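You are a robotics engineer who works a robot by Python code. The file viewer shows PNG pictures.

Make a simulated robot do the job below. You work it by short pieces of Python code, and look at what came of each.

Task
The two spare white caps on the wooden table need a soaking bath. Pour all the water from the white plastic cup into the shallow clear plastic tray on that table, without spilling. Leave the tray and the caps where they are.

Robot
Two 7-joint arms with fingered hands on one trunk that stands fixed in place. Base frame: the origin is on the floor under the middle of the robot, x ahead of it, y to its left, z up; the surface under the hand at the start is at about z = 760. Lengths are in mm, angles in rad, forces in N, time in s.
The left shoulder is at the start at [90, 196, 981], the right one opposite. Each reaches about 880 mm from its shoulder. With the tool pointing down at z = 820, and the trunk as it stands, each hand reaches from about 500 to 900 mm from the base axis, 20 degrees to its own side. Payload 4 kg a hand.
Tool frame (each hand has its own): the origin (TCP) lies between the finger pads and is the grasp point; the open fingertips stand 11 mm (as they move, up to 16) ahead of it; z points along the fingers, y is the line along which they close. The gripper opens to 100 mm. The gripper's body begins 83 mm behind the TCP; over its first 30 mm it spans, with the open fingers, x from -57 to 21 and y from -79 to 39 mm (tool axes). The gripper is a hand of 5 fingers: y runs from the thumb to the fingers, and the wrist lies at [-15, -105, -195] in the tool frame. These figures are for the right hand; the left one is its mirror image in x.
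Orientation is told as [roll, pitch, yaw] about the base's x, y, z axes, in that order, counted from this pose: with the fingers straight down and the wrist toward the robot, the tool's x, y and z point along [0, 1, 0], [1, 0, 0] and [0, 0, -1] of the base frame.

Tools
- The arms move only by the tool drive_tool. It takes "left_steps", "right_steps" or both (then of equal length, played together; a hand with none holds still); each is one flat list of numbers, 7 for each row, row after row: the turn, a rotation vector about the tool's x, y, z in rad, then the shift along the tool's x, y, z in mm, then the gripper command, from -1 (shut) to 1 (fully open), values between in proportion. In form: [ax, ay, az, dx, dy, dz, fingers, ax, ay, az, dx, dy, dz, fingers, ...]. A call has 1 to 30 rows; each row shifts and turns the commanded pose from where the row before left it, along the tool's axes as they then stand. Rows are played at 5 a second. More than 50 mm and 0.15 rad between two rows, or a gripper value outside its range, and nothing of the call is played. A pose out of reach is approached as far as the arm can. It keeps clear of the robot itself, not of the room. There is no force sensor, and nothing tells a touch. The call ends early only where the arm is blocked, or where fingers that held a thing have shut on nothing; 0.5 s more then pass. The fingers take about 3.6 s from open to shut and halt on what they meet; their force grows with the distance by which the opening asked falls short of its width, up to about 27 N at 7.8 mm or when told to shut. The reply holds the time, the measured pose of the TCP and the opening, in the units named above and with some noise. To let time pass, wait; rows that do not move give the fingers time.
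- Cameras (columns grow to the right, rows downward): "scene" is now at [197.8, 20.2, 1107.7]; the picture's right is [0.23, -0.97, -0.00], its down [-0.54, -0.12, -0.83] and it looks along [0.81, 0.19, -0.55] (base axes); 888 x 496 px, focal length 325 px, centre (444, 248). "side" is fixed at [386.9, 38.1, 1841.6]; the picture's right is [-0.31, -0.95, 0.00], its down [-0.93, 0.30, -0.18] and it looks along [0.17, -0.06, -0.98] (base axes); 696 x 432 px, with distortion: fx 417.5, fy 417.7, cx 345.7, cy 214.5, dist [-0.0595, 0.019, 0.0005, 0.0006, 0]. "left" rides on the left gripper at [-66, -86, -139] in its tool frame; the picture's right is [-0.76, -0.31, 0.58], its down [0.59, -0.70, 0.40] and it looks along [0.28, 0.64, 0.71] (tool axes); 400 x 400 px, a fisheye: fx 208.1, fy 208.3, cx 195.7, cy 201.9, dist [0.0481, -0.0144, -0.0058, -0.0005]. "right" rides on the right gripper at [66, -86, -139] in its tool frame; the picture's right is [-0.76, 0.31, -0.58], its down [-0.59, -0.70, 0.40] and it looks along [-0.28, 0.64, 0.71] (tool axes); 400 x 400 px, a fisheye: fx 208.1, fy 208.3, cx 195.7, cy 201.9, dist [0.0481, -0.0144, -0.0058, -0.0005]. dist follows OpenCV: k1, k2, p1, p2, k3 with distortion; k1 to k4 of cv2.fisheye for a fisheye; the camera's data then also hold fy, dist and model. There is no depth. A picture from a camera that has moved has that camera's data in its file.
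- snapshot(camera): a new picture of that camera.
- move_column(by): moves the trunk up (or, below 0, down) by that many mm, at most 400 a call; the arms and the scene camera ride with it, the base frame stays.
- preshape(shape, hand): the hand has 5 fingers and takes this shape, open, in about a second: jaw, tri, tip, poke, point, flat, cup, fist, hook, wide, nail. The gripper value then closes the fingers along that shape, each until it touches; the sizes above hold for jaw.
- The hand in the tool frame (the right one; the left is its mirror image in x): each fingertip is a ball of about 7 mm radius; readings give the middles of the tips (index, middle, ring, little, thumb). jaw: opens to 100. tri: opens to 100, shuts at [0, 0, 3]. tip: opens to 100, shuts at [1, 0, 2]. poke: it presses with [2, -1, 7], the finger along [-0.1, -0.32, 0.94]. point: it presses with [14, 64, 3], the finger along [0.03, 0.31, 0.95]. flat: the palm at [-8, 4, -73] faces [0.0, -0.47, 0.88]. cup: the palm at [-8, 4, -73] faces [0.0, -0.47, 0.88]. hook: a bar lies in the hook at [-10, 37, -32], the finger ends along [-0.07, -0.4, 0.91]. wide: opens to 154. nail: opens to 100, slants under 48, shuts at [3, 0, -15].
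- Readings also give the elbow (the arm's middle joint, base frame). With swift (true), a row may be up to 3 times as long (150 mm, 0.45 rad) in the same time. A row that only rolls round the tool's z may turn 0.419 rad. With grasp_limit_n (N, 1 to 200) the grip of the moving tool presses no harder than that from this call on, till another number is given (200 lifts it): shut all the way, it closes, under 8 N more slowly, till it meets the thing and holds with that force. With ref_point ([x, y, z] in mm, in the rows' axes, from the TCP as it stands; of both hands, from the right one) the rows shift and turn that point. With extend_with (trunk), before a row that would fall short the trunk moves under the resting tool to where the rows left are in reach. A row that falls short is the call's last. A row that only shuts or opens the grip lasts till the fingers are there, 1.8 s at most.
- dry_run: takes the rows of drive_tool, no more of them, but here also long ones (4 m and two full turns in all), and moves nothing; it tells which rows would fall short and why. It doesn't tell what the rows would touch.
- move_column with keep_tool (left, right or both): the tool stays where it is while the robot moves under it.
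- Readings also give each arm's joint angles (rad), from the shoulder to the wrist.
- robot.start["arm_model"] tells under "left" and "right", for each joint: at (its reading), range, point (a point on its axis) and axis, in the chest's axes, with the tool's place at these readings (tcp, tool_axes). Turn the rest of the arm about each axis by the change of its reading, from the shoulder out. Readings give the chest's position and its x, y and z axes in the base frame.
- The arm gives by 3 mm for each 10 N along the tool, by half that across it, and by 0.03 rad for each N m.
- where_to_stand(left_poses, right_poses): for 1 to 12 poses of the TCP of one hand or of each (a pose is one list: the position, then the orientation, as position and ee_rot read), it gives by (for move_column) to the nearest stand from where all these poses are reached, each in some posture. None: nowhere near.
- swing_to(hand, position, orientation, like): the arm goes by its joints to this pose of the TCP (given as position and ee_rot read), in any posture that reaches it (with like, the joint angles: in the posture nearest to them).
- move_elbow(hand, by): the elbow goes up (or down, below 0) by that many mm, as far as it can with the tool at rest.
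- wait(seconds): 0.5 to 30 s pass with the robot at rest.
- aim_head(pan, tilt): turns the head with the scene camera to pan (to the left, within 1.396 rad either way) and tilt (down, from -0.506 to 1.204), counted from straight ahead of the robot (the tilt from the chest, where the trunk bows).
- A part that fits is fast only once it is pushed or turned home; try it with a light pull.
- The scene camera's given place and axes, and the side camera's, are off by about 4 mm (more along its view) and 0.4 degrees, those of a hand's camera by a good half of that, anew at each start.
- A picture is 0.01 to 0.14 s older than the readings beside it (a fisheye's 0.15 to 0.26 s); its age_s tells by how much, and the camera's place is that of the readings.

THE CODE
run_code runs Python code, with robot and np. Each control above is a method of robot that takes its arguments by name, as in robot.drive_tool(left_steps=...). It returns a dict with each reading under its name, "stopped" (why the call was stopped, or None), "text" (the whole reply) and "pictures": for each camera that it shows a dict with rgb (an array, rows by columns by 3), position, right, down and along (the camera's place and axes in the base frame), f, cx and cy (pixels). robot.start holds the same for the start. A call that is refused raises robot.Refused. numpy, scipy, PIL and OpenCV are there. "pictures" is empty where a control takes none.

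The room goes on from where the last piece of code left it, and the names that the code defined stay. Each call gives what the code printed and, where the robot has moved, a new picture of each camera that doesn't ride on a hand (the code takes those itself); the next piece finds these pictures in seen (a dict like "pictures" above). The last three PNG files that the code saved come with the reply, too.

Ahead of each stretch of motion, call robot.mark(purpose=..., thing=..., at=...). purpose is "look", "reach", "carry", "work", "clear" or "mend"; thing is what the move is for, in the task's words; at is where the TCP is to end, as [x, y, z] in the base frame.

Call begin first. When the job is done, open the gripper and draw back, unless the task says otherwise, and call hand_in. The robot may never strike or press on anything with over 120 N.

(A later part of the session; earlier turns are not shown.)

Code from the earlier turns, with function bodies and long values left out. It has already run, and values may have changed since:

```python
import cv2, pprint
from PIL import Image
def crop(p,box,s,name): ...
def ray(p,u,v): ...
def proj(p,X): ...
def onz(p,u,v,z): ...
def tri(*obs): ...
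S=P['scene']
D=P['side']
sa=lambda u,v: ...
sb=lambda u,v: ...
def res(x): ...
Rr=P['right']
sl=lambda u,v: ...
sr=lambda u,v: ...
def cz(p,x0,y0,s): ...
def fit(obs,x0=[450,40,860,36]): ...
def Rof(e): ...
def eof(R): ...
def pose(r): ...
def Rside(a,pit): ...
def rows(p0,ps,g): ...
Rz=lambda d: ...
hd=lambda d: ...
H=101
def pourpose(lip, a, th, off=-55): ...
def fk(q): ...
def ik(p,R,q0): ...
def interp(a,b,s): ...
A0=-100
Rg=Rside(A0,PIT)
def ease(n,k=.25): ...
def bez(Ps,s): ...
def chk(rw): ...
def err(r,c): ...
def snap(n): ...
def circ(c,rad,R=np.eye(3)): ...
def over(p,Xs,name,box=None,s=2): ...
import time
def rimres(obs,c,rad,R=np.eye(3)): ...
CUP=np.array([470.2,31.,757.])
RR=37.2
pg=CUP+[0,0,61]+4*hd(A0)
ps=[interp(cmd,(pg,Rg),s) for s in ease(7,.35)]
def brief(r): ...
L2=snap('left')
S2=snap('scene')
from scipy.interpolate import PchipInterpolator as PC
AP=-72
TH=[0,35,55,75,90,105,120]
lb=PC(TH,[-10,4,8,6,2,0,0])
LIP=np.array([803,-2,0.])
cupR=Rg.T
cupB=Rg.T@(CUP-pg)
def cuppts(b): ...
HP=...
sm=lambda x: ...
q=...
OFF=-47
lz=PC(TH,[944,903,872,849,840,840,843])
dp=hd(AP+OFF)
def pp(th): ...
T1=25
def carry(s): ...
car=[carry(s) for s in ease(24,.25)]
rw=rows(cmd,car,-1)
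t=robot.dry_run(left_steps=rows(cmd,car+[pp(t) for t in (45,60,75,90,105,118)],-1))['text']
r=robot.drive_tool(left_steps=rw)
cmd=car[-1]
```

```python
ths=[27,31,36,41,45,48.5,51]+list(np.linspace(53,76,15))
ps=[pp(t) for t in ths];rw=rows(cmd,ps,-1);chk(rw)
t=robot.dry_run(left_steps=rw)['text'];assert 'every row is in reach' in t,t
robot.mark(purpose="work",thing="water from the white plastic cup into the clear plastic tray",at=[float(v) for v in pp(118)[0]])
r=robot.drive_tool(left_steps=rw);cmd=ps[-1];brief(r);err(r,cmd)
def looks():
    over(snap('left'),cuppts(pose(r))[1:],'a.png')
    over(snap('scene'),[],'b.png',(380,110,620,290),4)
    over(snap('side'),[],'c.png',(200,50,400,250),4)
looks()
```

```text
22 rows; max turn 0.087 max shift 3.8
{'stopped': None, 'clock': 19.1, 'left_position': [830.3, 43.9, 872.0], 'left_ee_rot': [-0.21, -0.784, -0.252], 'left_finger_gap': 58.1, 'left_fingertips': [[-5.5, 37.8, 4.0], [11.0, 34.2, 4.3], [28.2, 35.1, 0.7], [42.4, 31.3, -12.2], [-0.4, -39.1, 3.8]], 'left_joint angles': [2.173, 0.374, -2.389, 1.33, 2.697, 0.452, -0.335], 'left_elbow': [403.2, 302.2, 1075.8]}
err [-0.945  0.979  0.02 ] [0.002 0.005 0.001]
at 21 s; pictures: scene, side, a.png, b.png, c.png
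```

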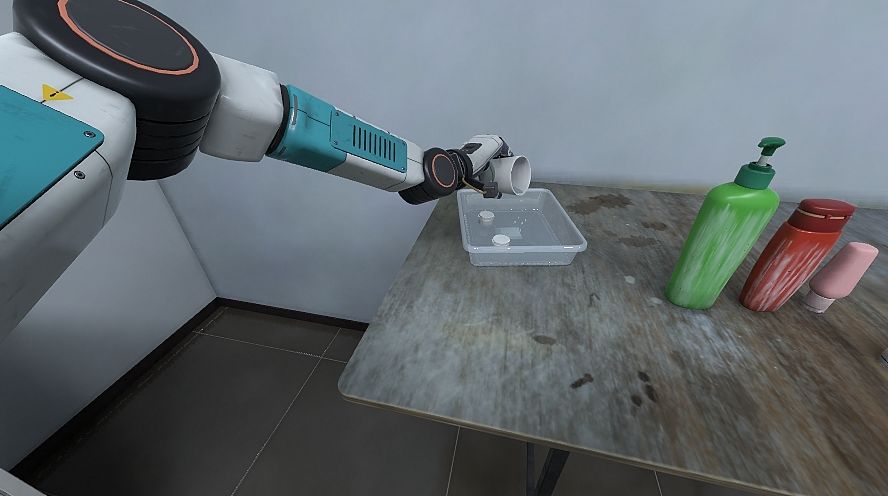

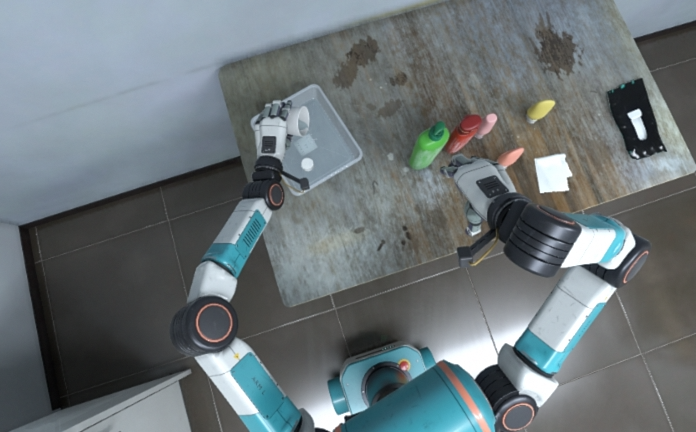

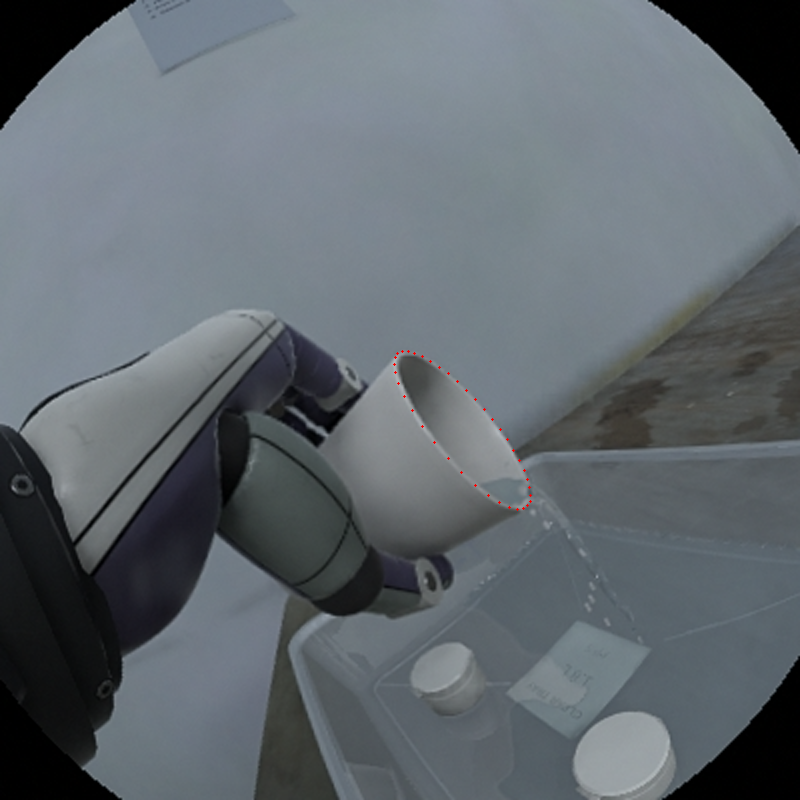

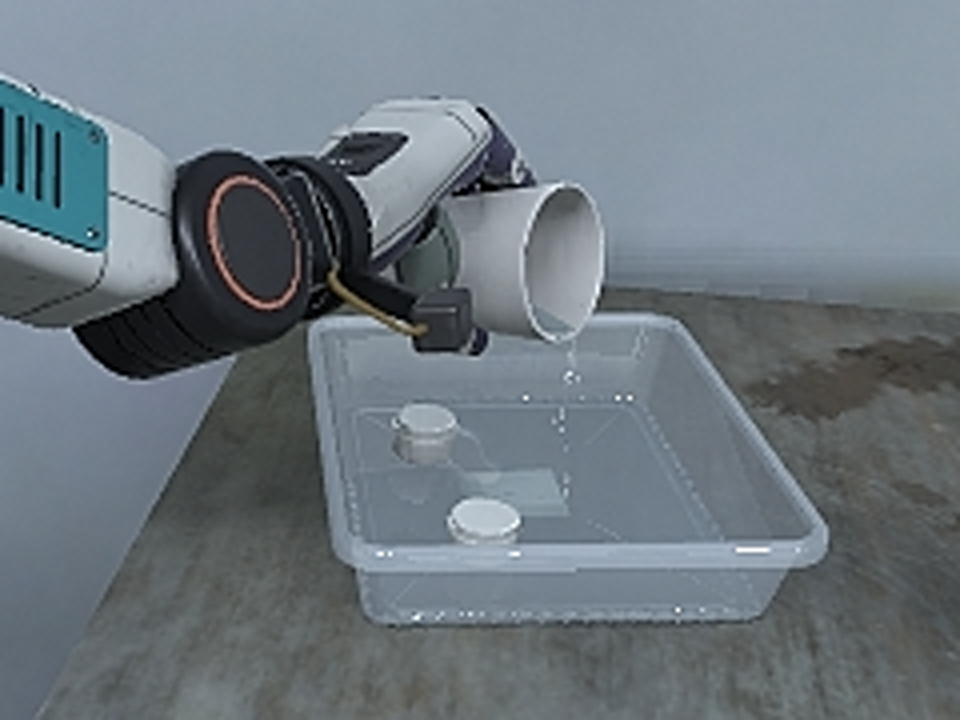

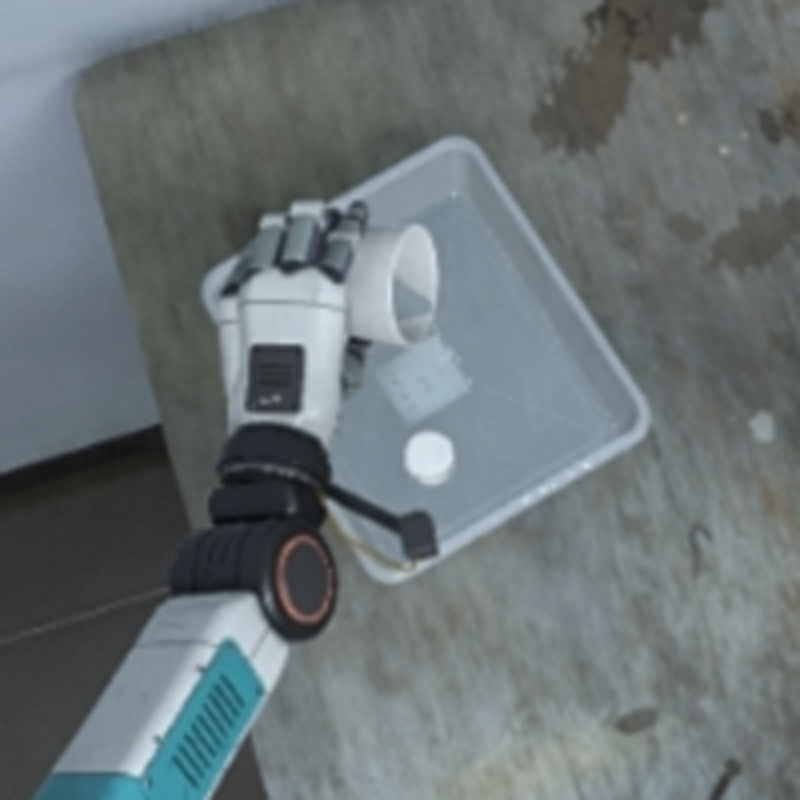

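```python
ths=[77.5,79.5,81.5,83.5,85.5,88,91,94.5,98.5,102.5,106.5,110,113,115]
ps=[pp(t) for t in ths];rw=rows(cmd,ps,-1);chk(rw)
t=robot.dry_run(left_steps=rw)['text'];assert 'every row is in reach' in t,t
robot.mark(purpose="work",thing="water from the white plastic cup into the clear plastic tray",at=[float(v) for v in ps[-1][0]])
r=robot.drive_tool(left_steps=rw);cmd=ps[-1];brief(r);err(r,cmd)
r=robot.wait(seconds=1.5)
looks()
```

```text
14 rows; max turn 0.07 max shift 4.2
{'stopped': None, 'clock': 28.4, 'left_position': [815.1, 18.0, 889.3], 'left_ee_rot': [0.737, -0.729, -0.948], 'left_finger_gap': 58.1, 'left_fingertips': [[-5.5, 37.8, 4.0], [11.0, 34.2, 4.3], [28.2, 35.1, 0.7], [42.4, 31.3, -12.2], [-0.4, -39.1, 3.8]], 'left_joint angles': [2.299, 0.199, -2.567, 1.452, 2.859, 0.71, -0.918], 'left_elbow': [400.2, 247.3, 1119.0]}
err [-0.971  2.453 -0.403] [-0.005 -0.001 -0.018]
at 30 s; pictures: scene, side, a.png, b.png, c.png
```

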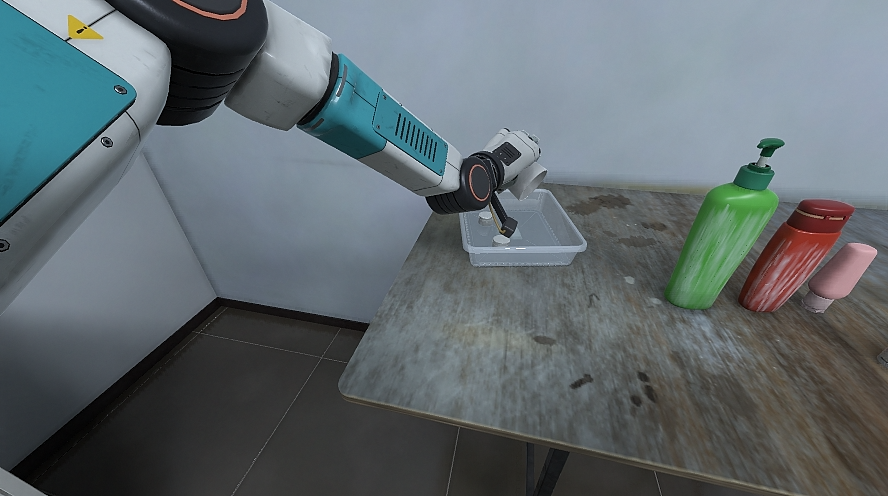

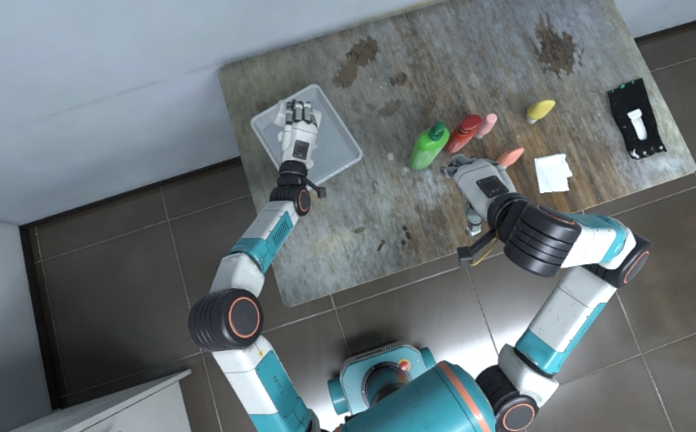

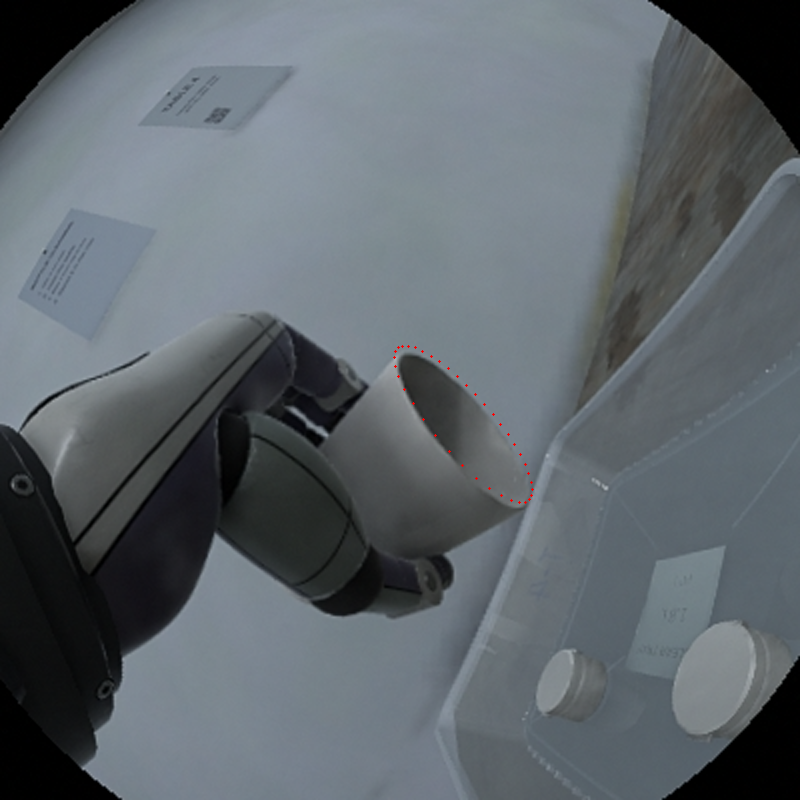

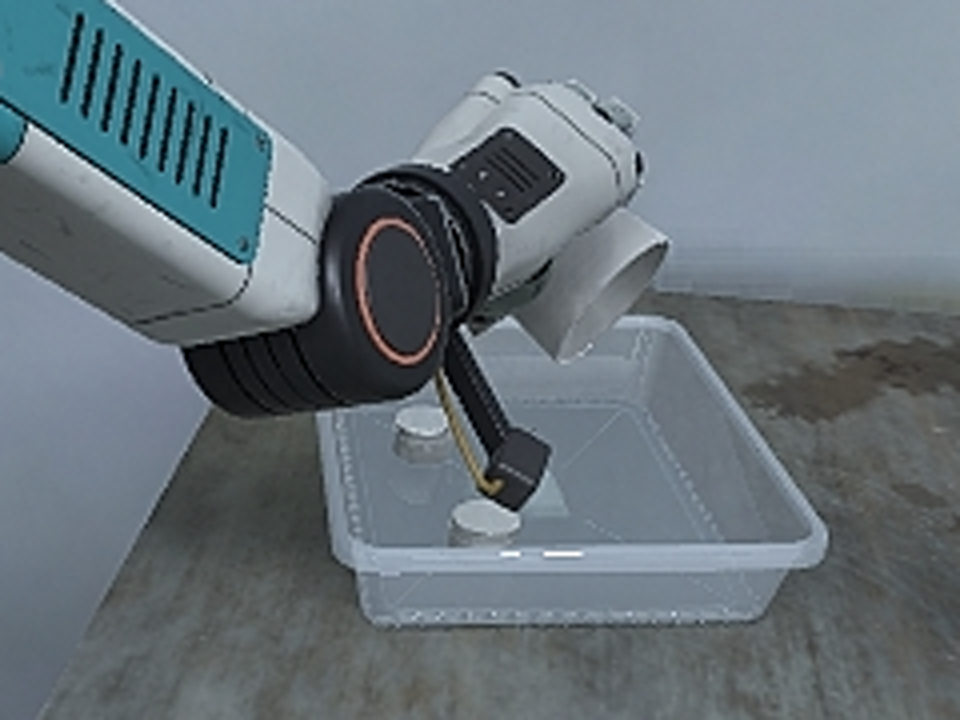

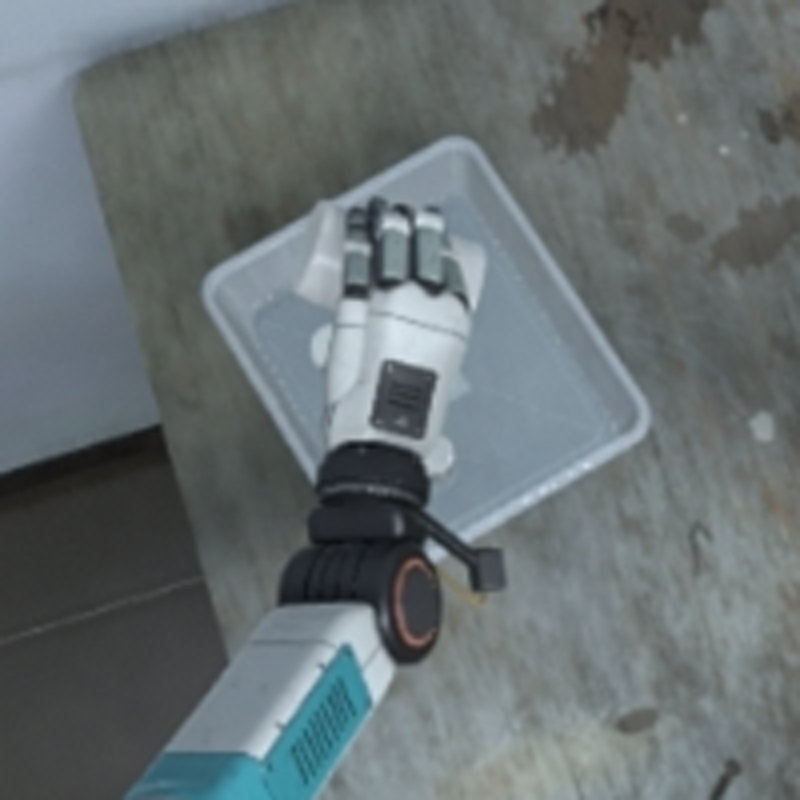

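```python
N=30
end=pg+[0,0,14]
e_t=np.r_[ease(19,.25),np.ones(N-19)]
e_p=np.r_[np.zeros(7),ease(N-7,.3)]
ps=[]
for i in range(N):
    s=e_p[i];up=sm((i+1)/12)
    p0=cmd[0]+np.array([0,14,14])*up
    p=bez([p0,p0+[-120,0,8],pg+[70,3,105],pg+[0,0,110],end],s)
    a=AP+(A0-AP)*sm(s/.85)
    ps.append((p,pourpose([0,0,0],a,115*(1-e_t[i]),OFF)[1]))
rw=rows(cmd,ps,-1);chk(rw)
low=[(int(b[0][0]),int(min(min(c[:,2].min() for c in cuppts(b)),min((b[0]+b[1]@p)[2]-r_ for p,r_ in HP)))) for b in ps];print(low)
assert all(z>828 for x,z in low if x>580)
t=robot.dry_run(left_steps=rw)['text'];assert 'every row is in reach' in t,t
robot.mark(purpose="carry",thing="white plastic cup",at=[float(v) for v in pg])
r=robot.drive_tool(left_steps=rw);cmd=ps[-1];brief(r);err(r,cmd)
time.sleep(.3)
over(snap('left'),cuppts(pose(r))[1:],'a.png')
over(snap('scene'),cuppts(pose(r)),'b.png',(380,250,560,400),5)
over(snap('side'),[],'c.png',(230,70,400,300),4)
```

```text
30 rows; max turn 0.135 max shift 28.3
[(816, 842), (816, 844), (816, 848), (816, 853), (816, 855), (816, 857), (816, 856), (812, 852), (803, 848), (788, 846), (768, 844), (744, 843), (717, 843), (689, 844), (661, 847), (634, 849), (609, 852), (585, 853), (562, 852), (542, 850), (524, 846), (509, 841), (496, 834), (485, 825), (478, 814), (473, 802), (470, 790), (469, 780), (469, 773), (469, 771)]
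{'stopped': None, 'clock': 36.2, 'left_position': [468.7, 28.4, 831.8], 'left_ee_rot': [-1.429, 0.0, -0.177], 'left_finger_gap': 58.1, 'left_fingertips': [[-5.5, 37.8, 4.0], [11.0, 34.2, 4.3], [28.2, 35.1, 0.7], [42.4, 31.3, -12.2], [-0.4, -39.1, 3.8]], 'left_joint angles': [1.14, 1.168, -1.279, 2.25, 2.206, -0.035, 0.443], 'left_elbow': [222.2, 501.3, 890.5]}
err [-0.805  1.339 -0.2  ] [ 0.002 -0.    -0.002]
at 36 s; pictures: scene, side, a.png, b.png, c.png
```

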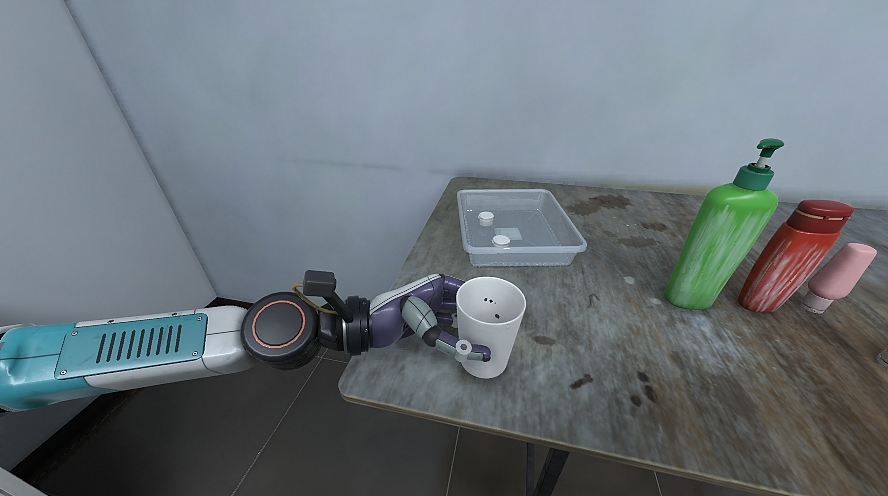

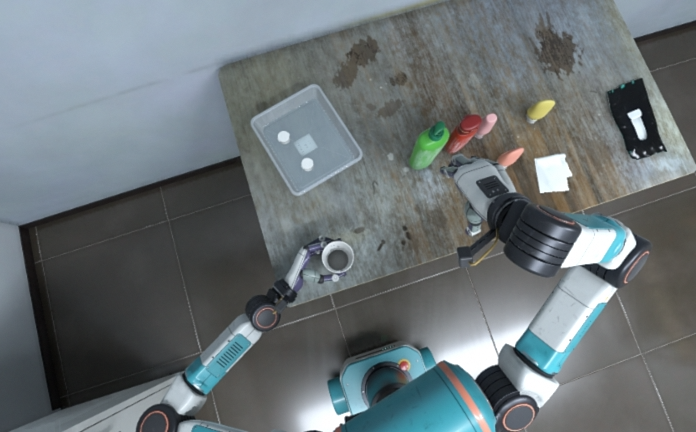

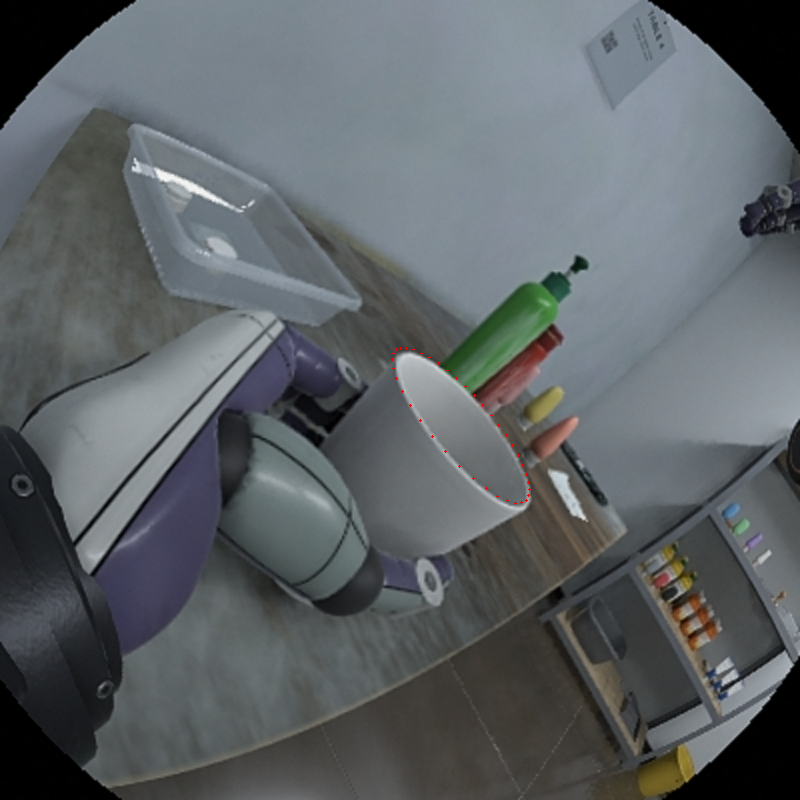

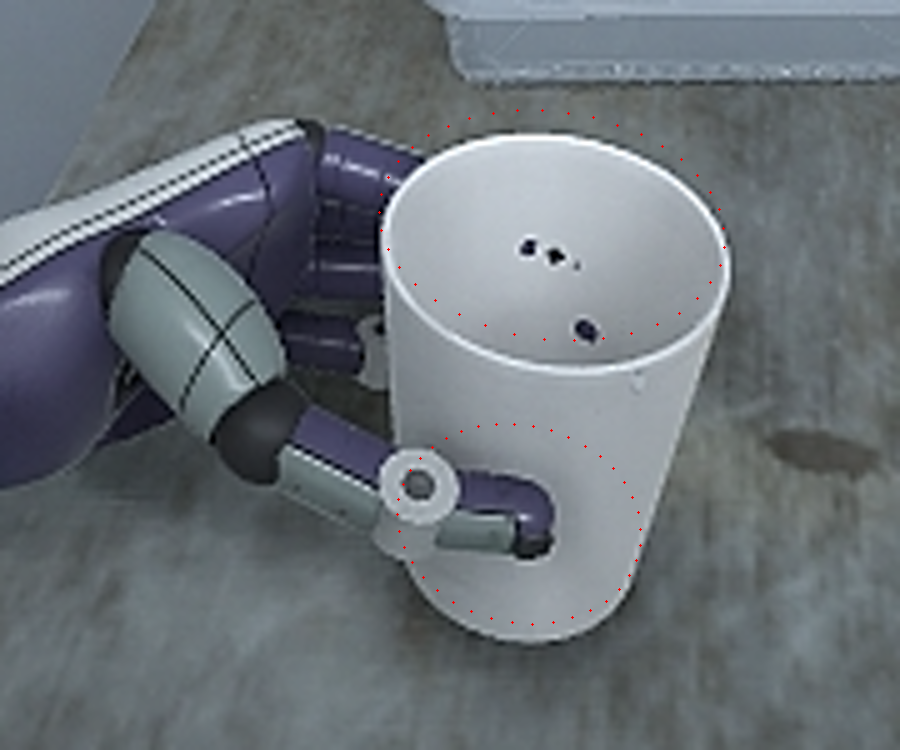

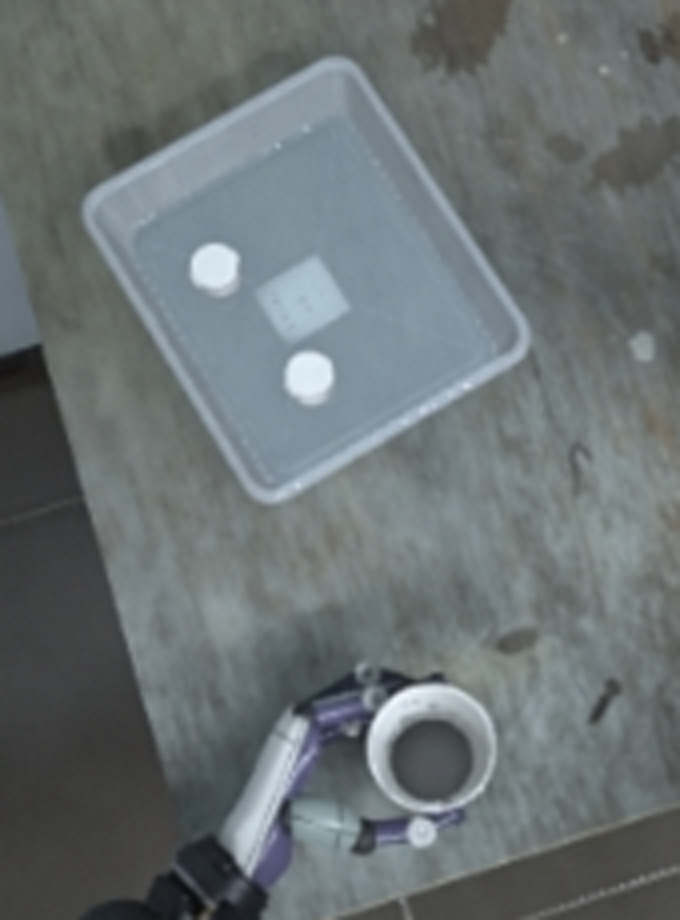

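```python
tgt=(pg+[0,0,-0.8],Rg)
ps=[interp(cmd,tgt,s) for s in (.3,.65,.9,1)]
robot.mark(purpose="carry",thing="white plastic cup",at=[float(v) for v in tgt[0]])
r=robot.drive_tool(left_steps=rows(cmd,ps,-1));cmd=ps[-1];brief(r);err(r,cmd)
assert r['stopped'] is None
out=pg-135*hd(A0)+[0,0,75]
robot.mark(purpose="clear",thing="white plastic cup",at=[float(v) for v in out])
r=robot.drive_tool(left_steps=[0,0,0,0,0,0,1]);brief(r)
assert r['left_finger_gap']>90
ps=[(bez([cmd[0],cmd[0]-90*hd(A0)+[0,0,8],out],s),Rg) for s in ease(10,.3)]
rw=rows(cmd,ps,1);chk(rw)
t=robot.dry_run(left_steps=rw)['text'];assert 'every row is in reach' in t,t
r=robot.drive_tool(left_steps=rw);cmd=ps[-1];brief(r)
time.sleep(.3)
def pair(a,b,box,s,name):
    ims=[cv2.resize(np.ascontiguousarray(p['rgb'][box[1]:box[3],box[0]:box[2]]),None,fx=s,fy=s,interpolation=cv2.INTER_CUBIC) for p in (a,b)]
    Image.fromarray(np.hstack(ims)).save(name)
pair(S,snap('scene'),(420,170,610,400),4,'a.png');pair(D,snap('side'),(230,70,400,290),4,'b.png');pair(Rr,snap('right'),(0,180,60,255),10,'c.png')
```

```text
{'stopped': None, 'clock': 37.2, 'left_position': [470.0, 28.6, 818.1], 'left_ee_rot': [-1.429, 0.0, -0.176], 'left_finger_gap': 58.1, 'left_fingertips': [[-5.5, 37.8, 4.0], [11.0, 34.2, 4.3], [28.2, 35.1, 0.7], [42.4, 31.3, -12.2], [-0.4, -39.1, 3.8]], 'left_joint angles': [1.033, 1.145, -1.197, 2.229, 2.196, -0.058, 0.407], 'left_elbow': [219.7, 497.8, 874.1]}
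err [0.495 1.539 0.9  ] [ 0.002 -0.    -0.001]
{'stopped': None, 'clock': 38.7, 'left_position': [470.0, 28.6, 817.9], 'left_ee_rot': [-1.428, 0.0, -0.174], 'left_finger_gap': 98.8, 'left_fingertips': [[-5.4, 55.7, 0.5], [11.0, 57.4, 2.7], [27.8, 56.9, 0.7], [44.2, 52.9, -20.2], [0.5, -57.4, 3.0]], 'left_joint angles': [1.035, 1.145, -1.201, 2.229, 2.196, -0.056, 0.407], 'left_elbow': [219.7, 497.8, 874.1]}
10 rows; max turn 0.0 max shift 20.6
{'stopped': None, 'clock': 41.2, 'left_position': [492.0, 160.1, 893.8], 'left_ee_rot': [-1.428, 0.0, -0.174], 'left_finger_gap': 99.5, 'left_fingertips': [[-5.4, 55.7, 0.5], [11.0, 57.4, 2.7], [27.8, 56.9, 0.7], [44.2, 52.9, -20.2], [0.5, -57.4, 3.0]], 'left_joint angles': [0.485, 1.293, -0.318, 2.098, 2.506, -0.539, 0.278], 'left_elbow': [143.4, 524.5, 890.9]}
at 41 s; pictures: scene, side, a.png, b.png, c.png
```

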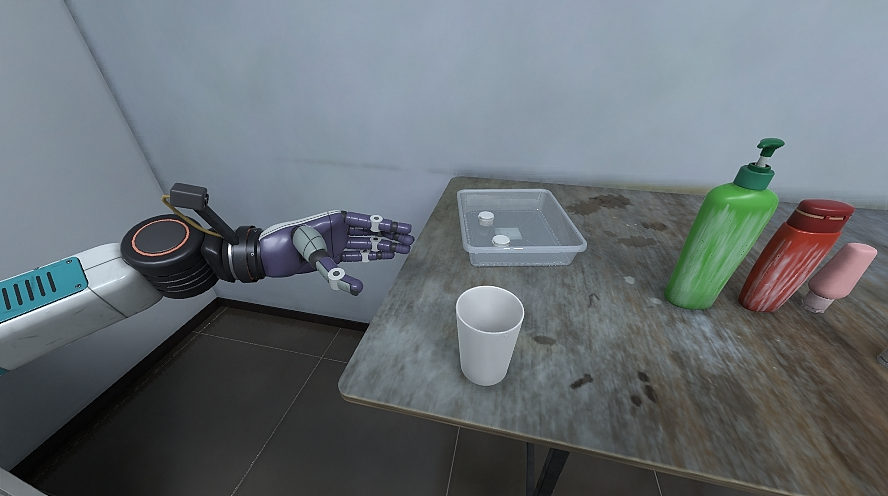

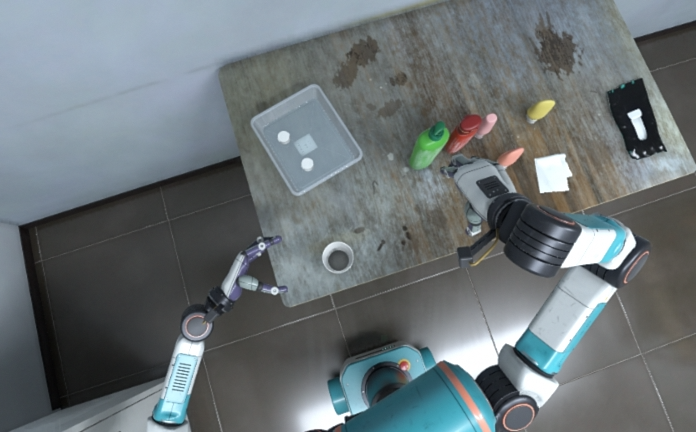

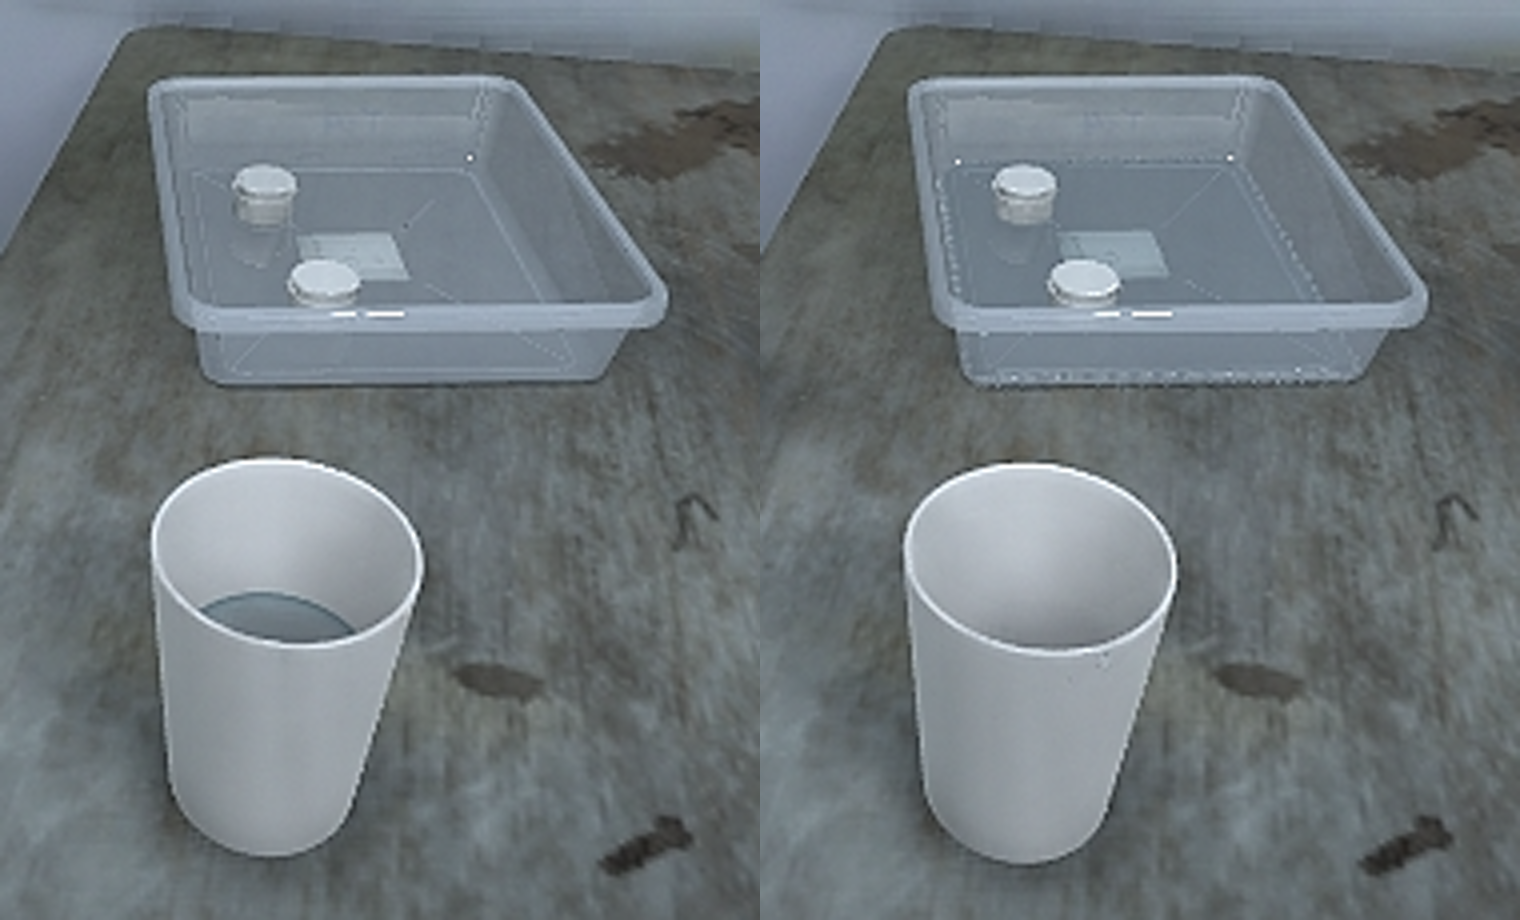

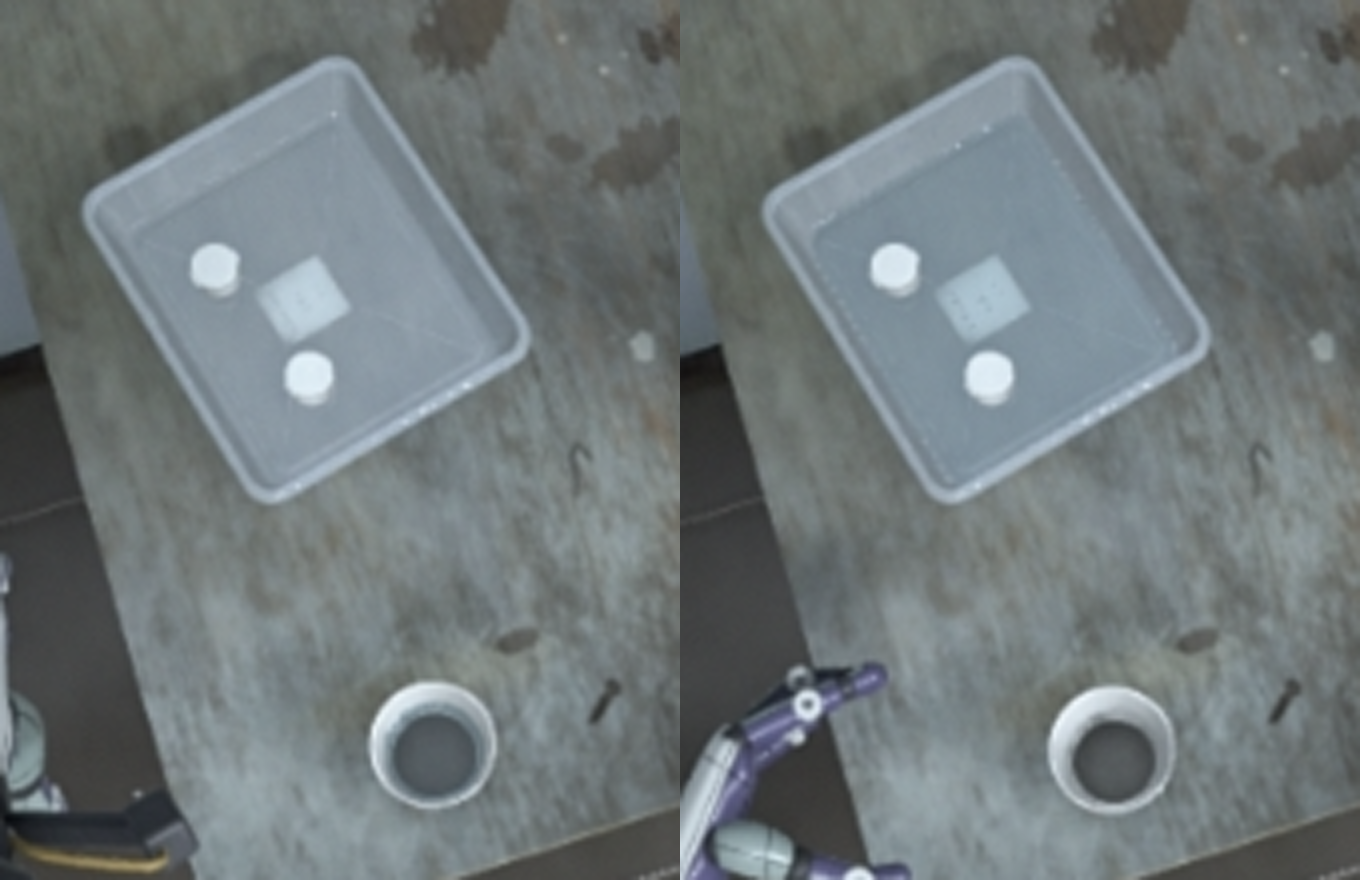

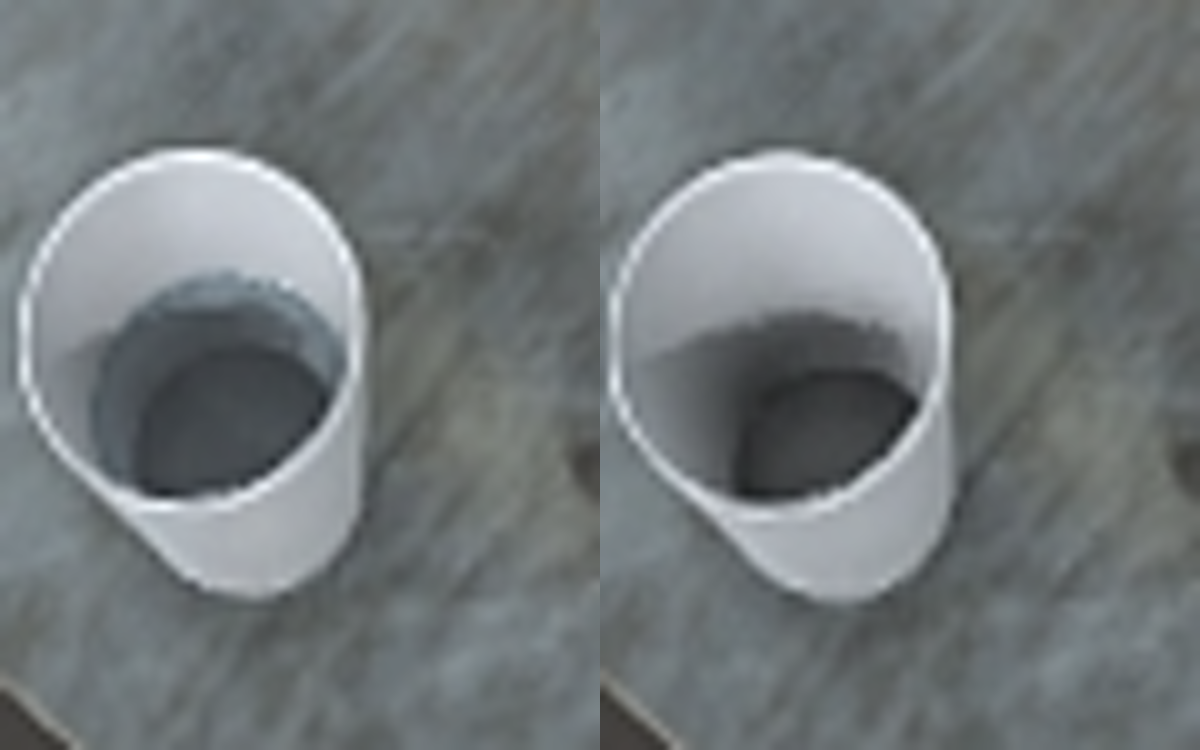

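Request:
hand_in()

```text
Handed in.
```

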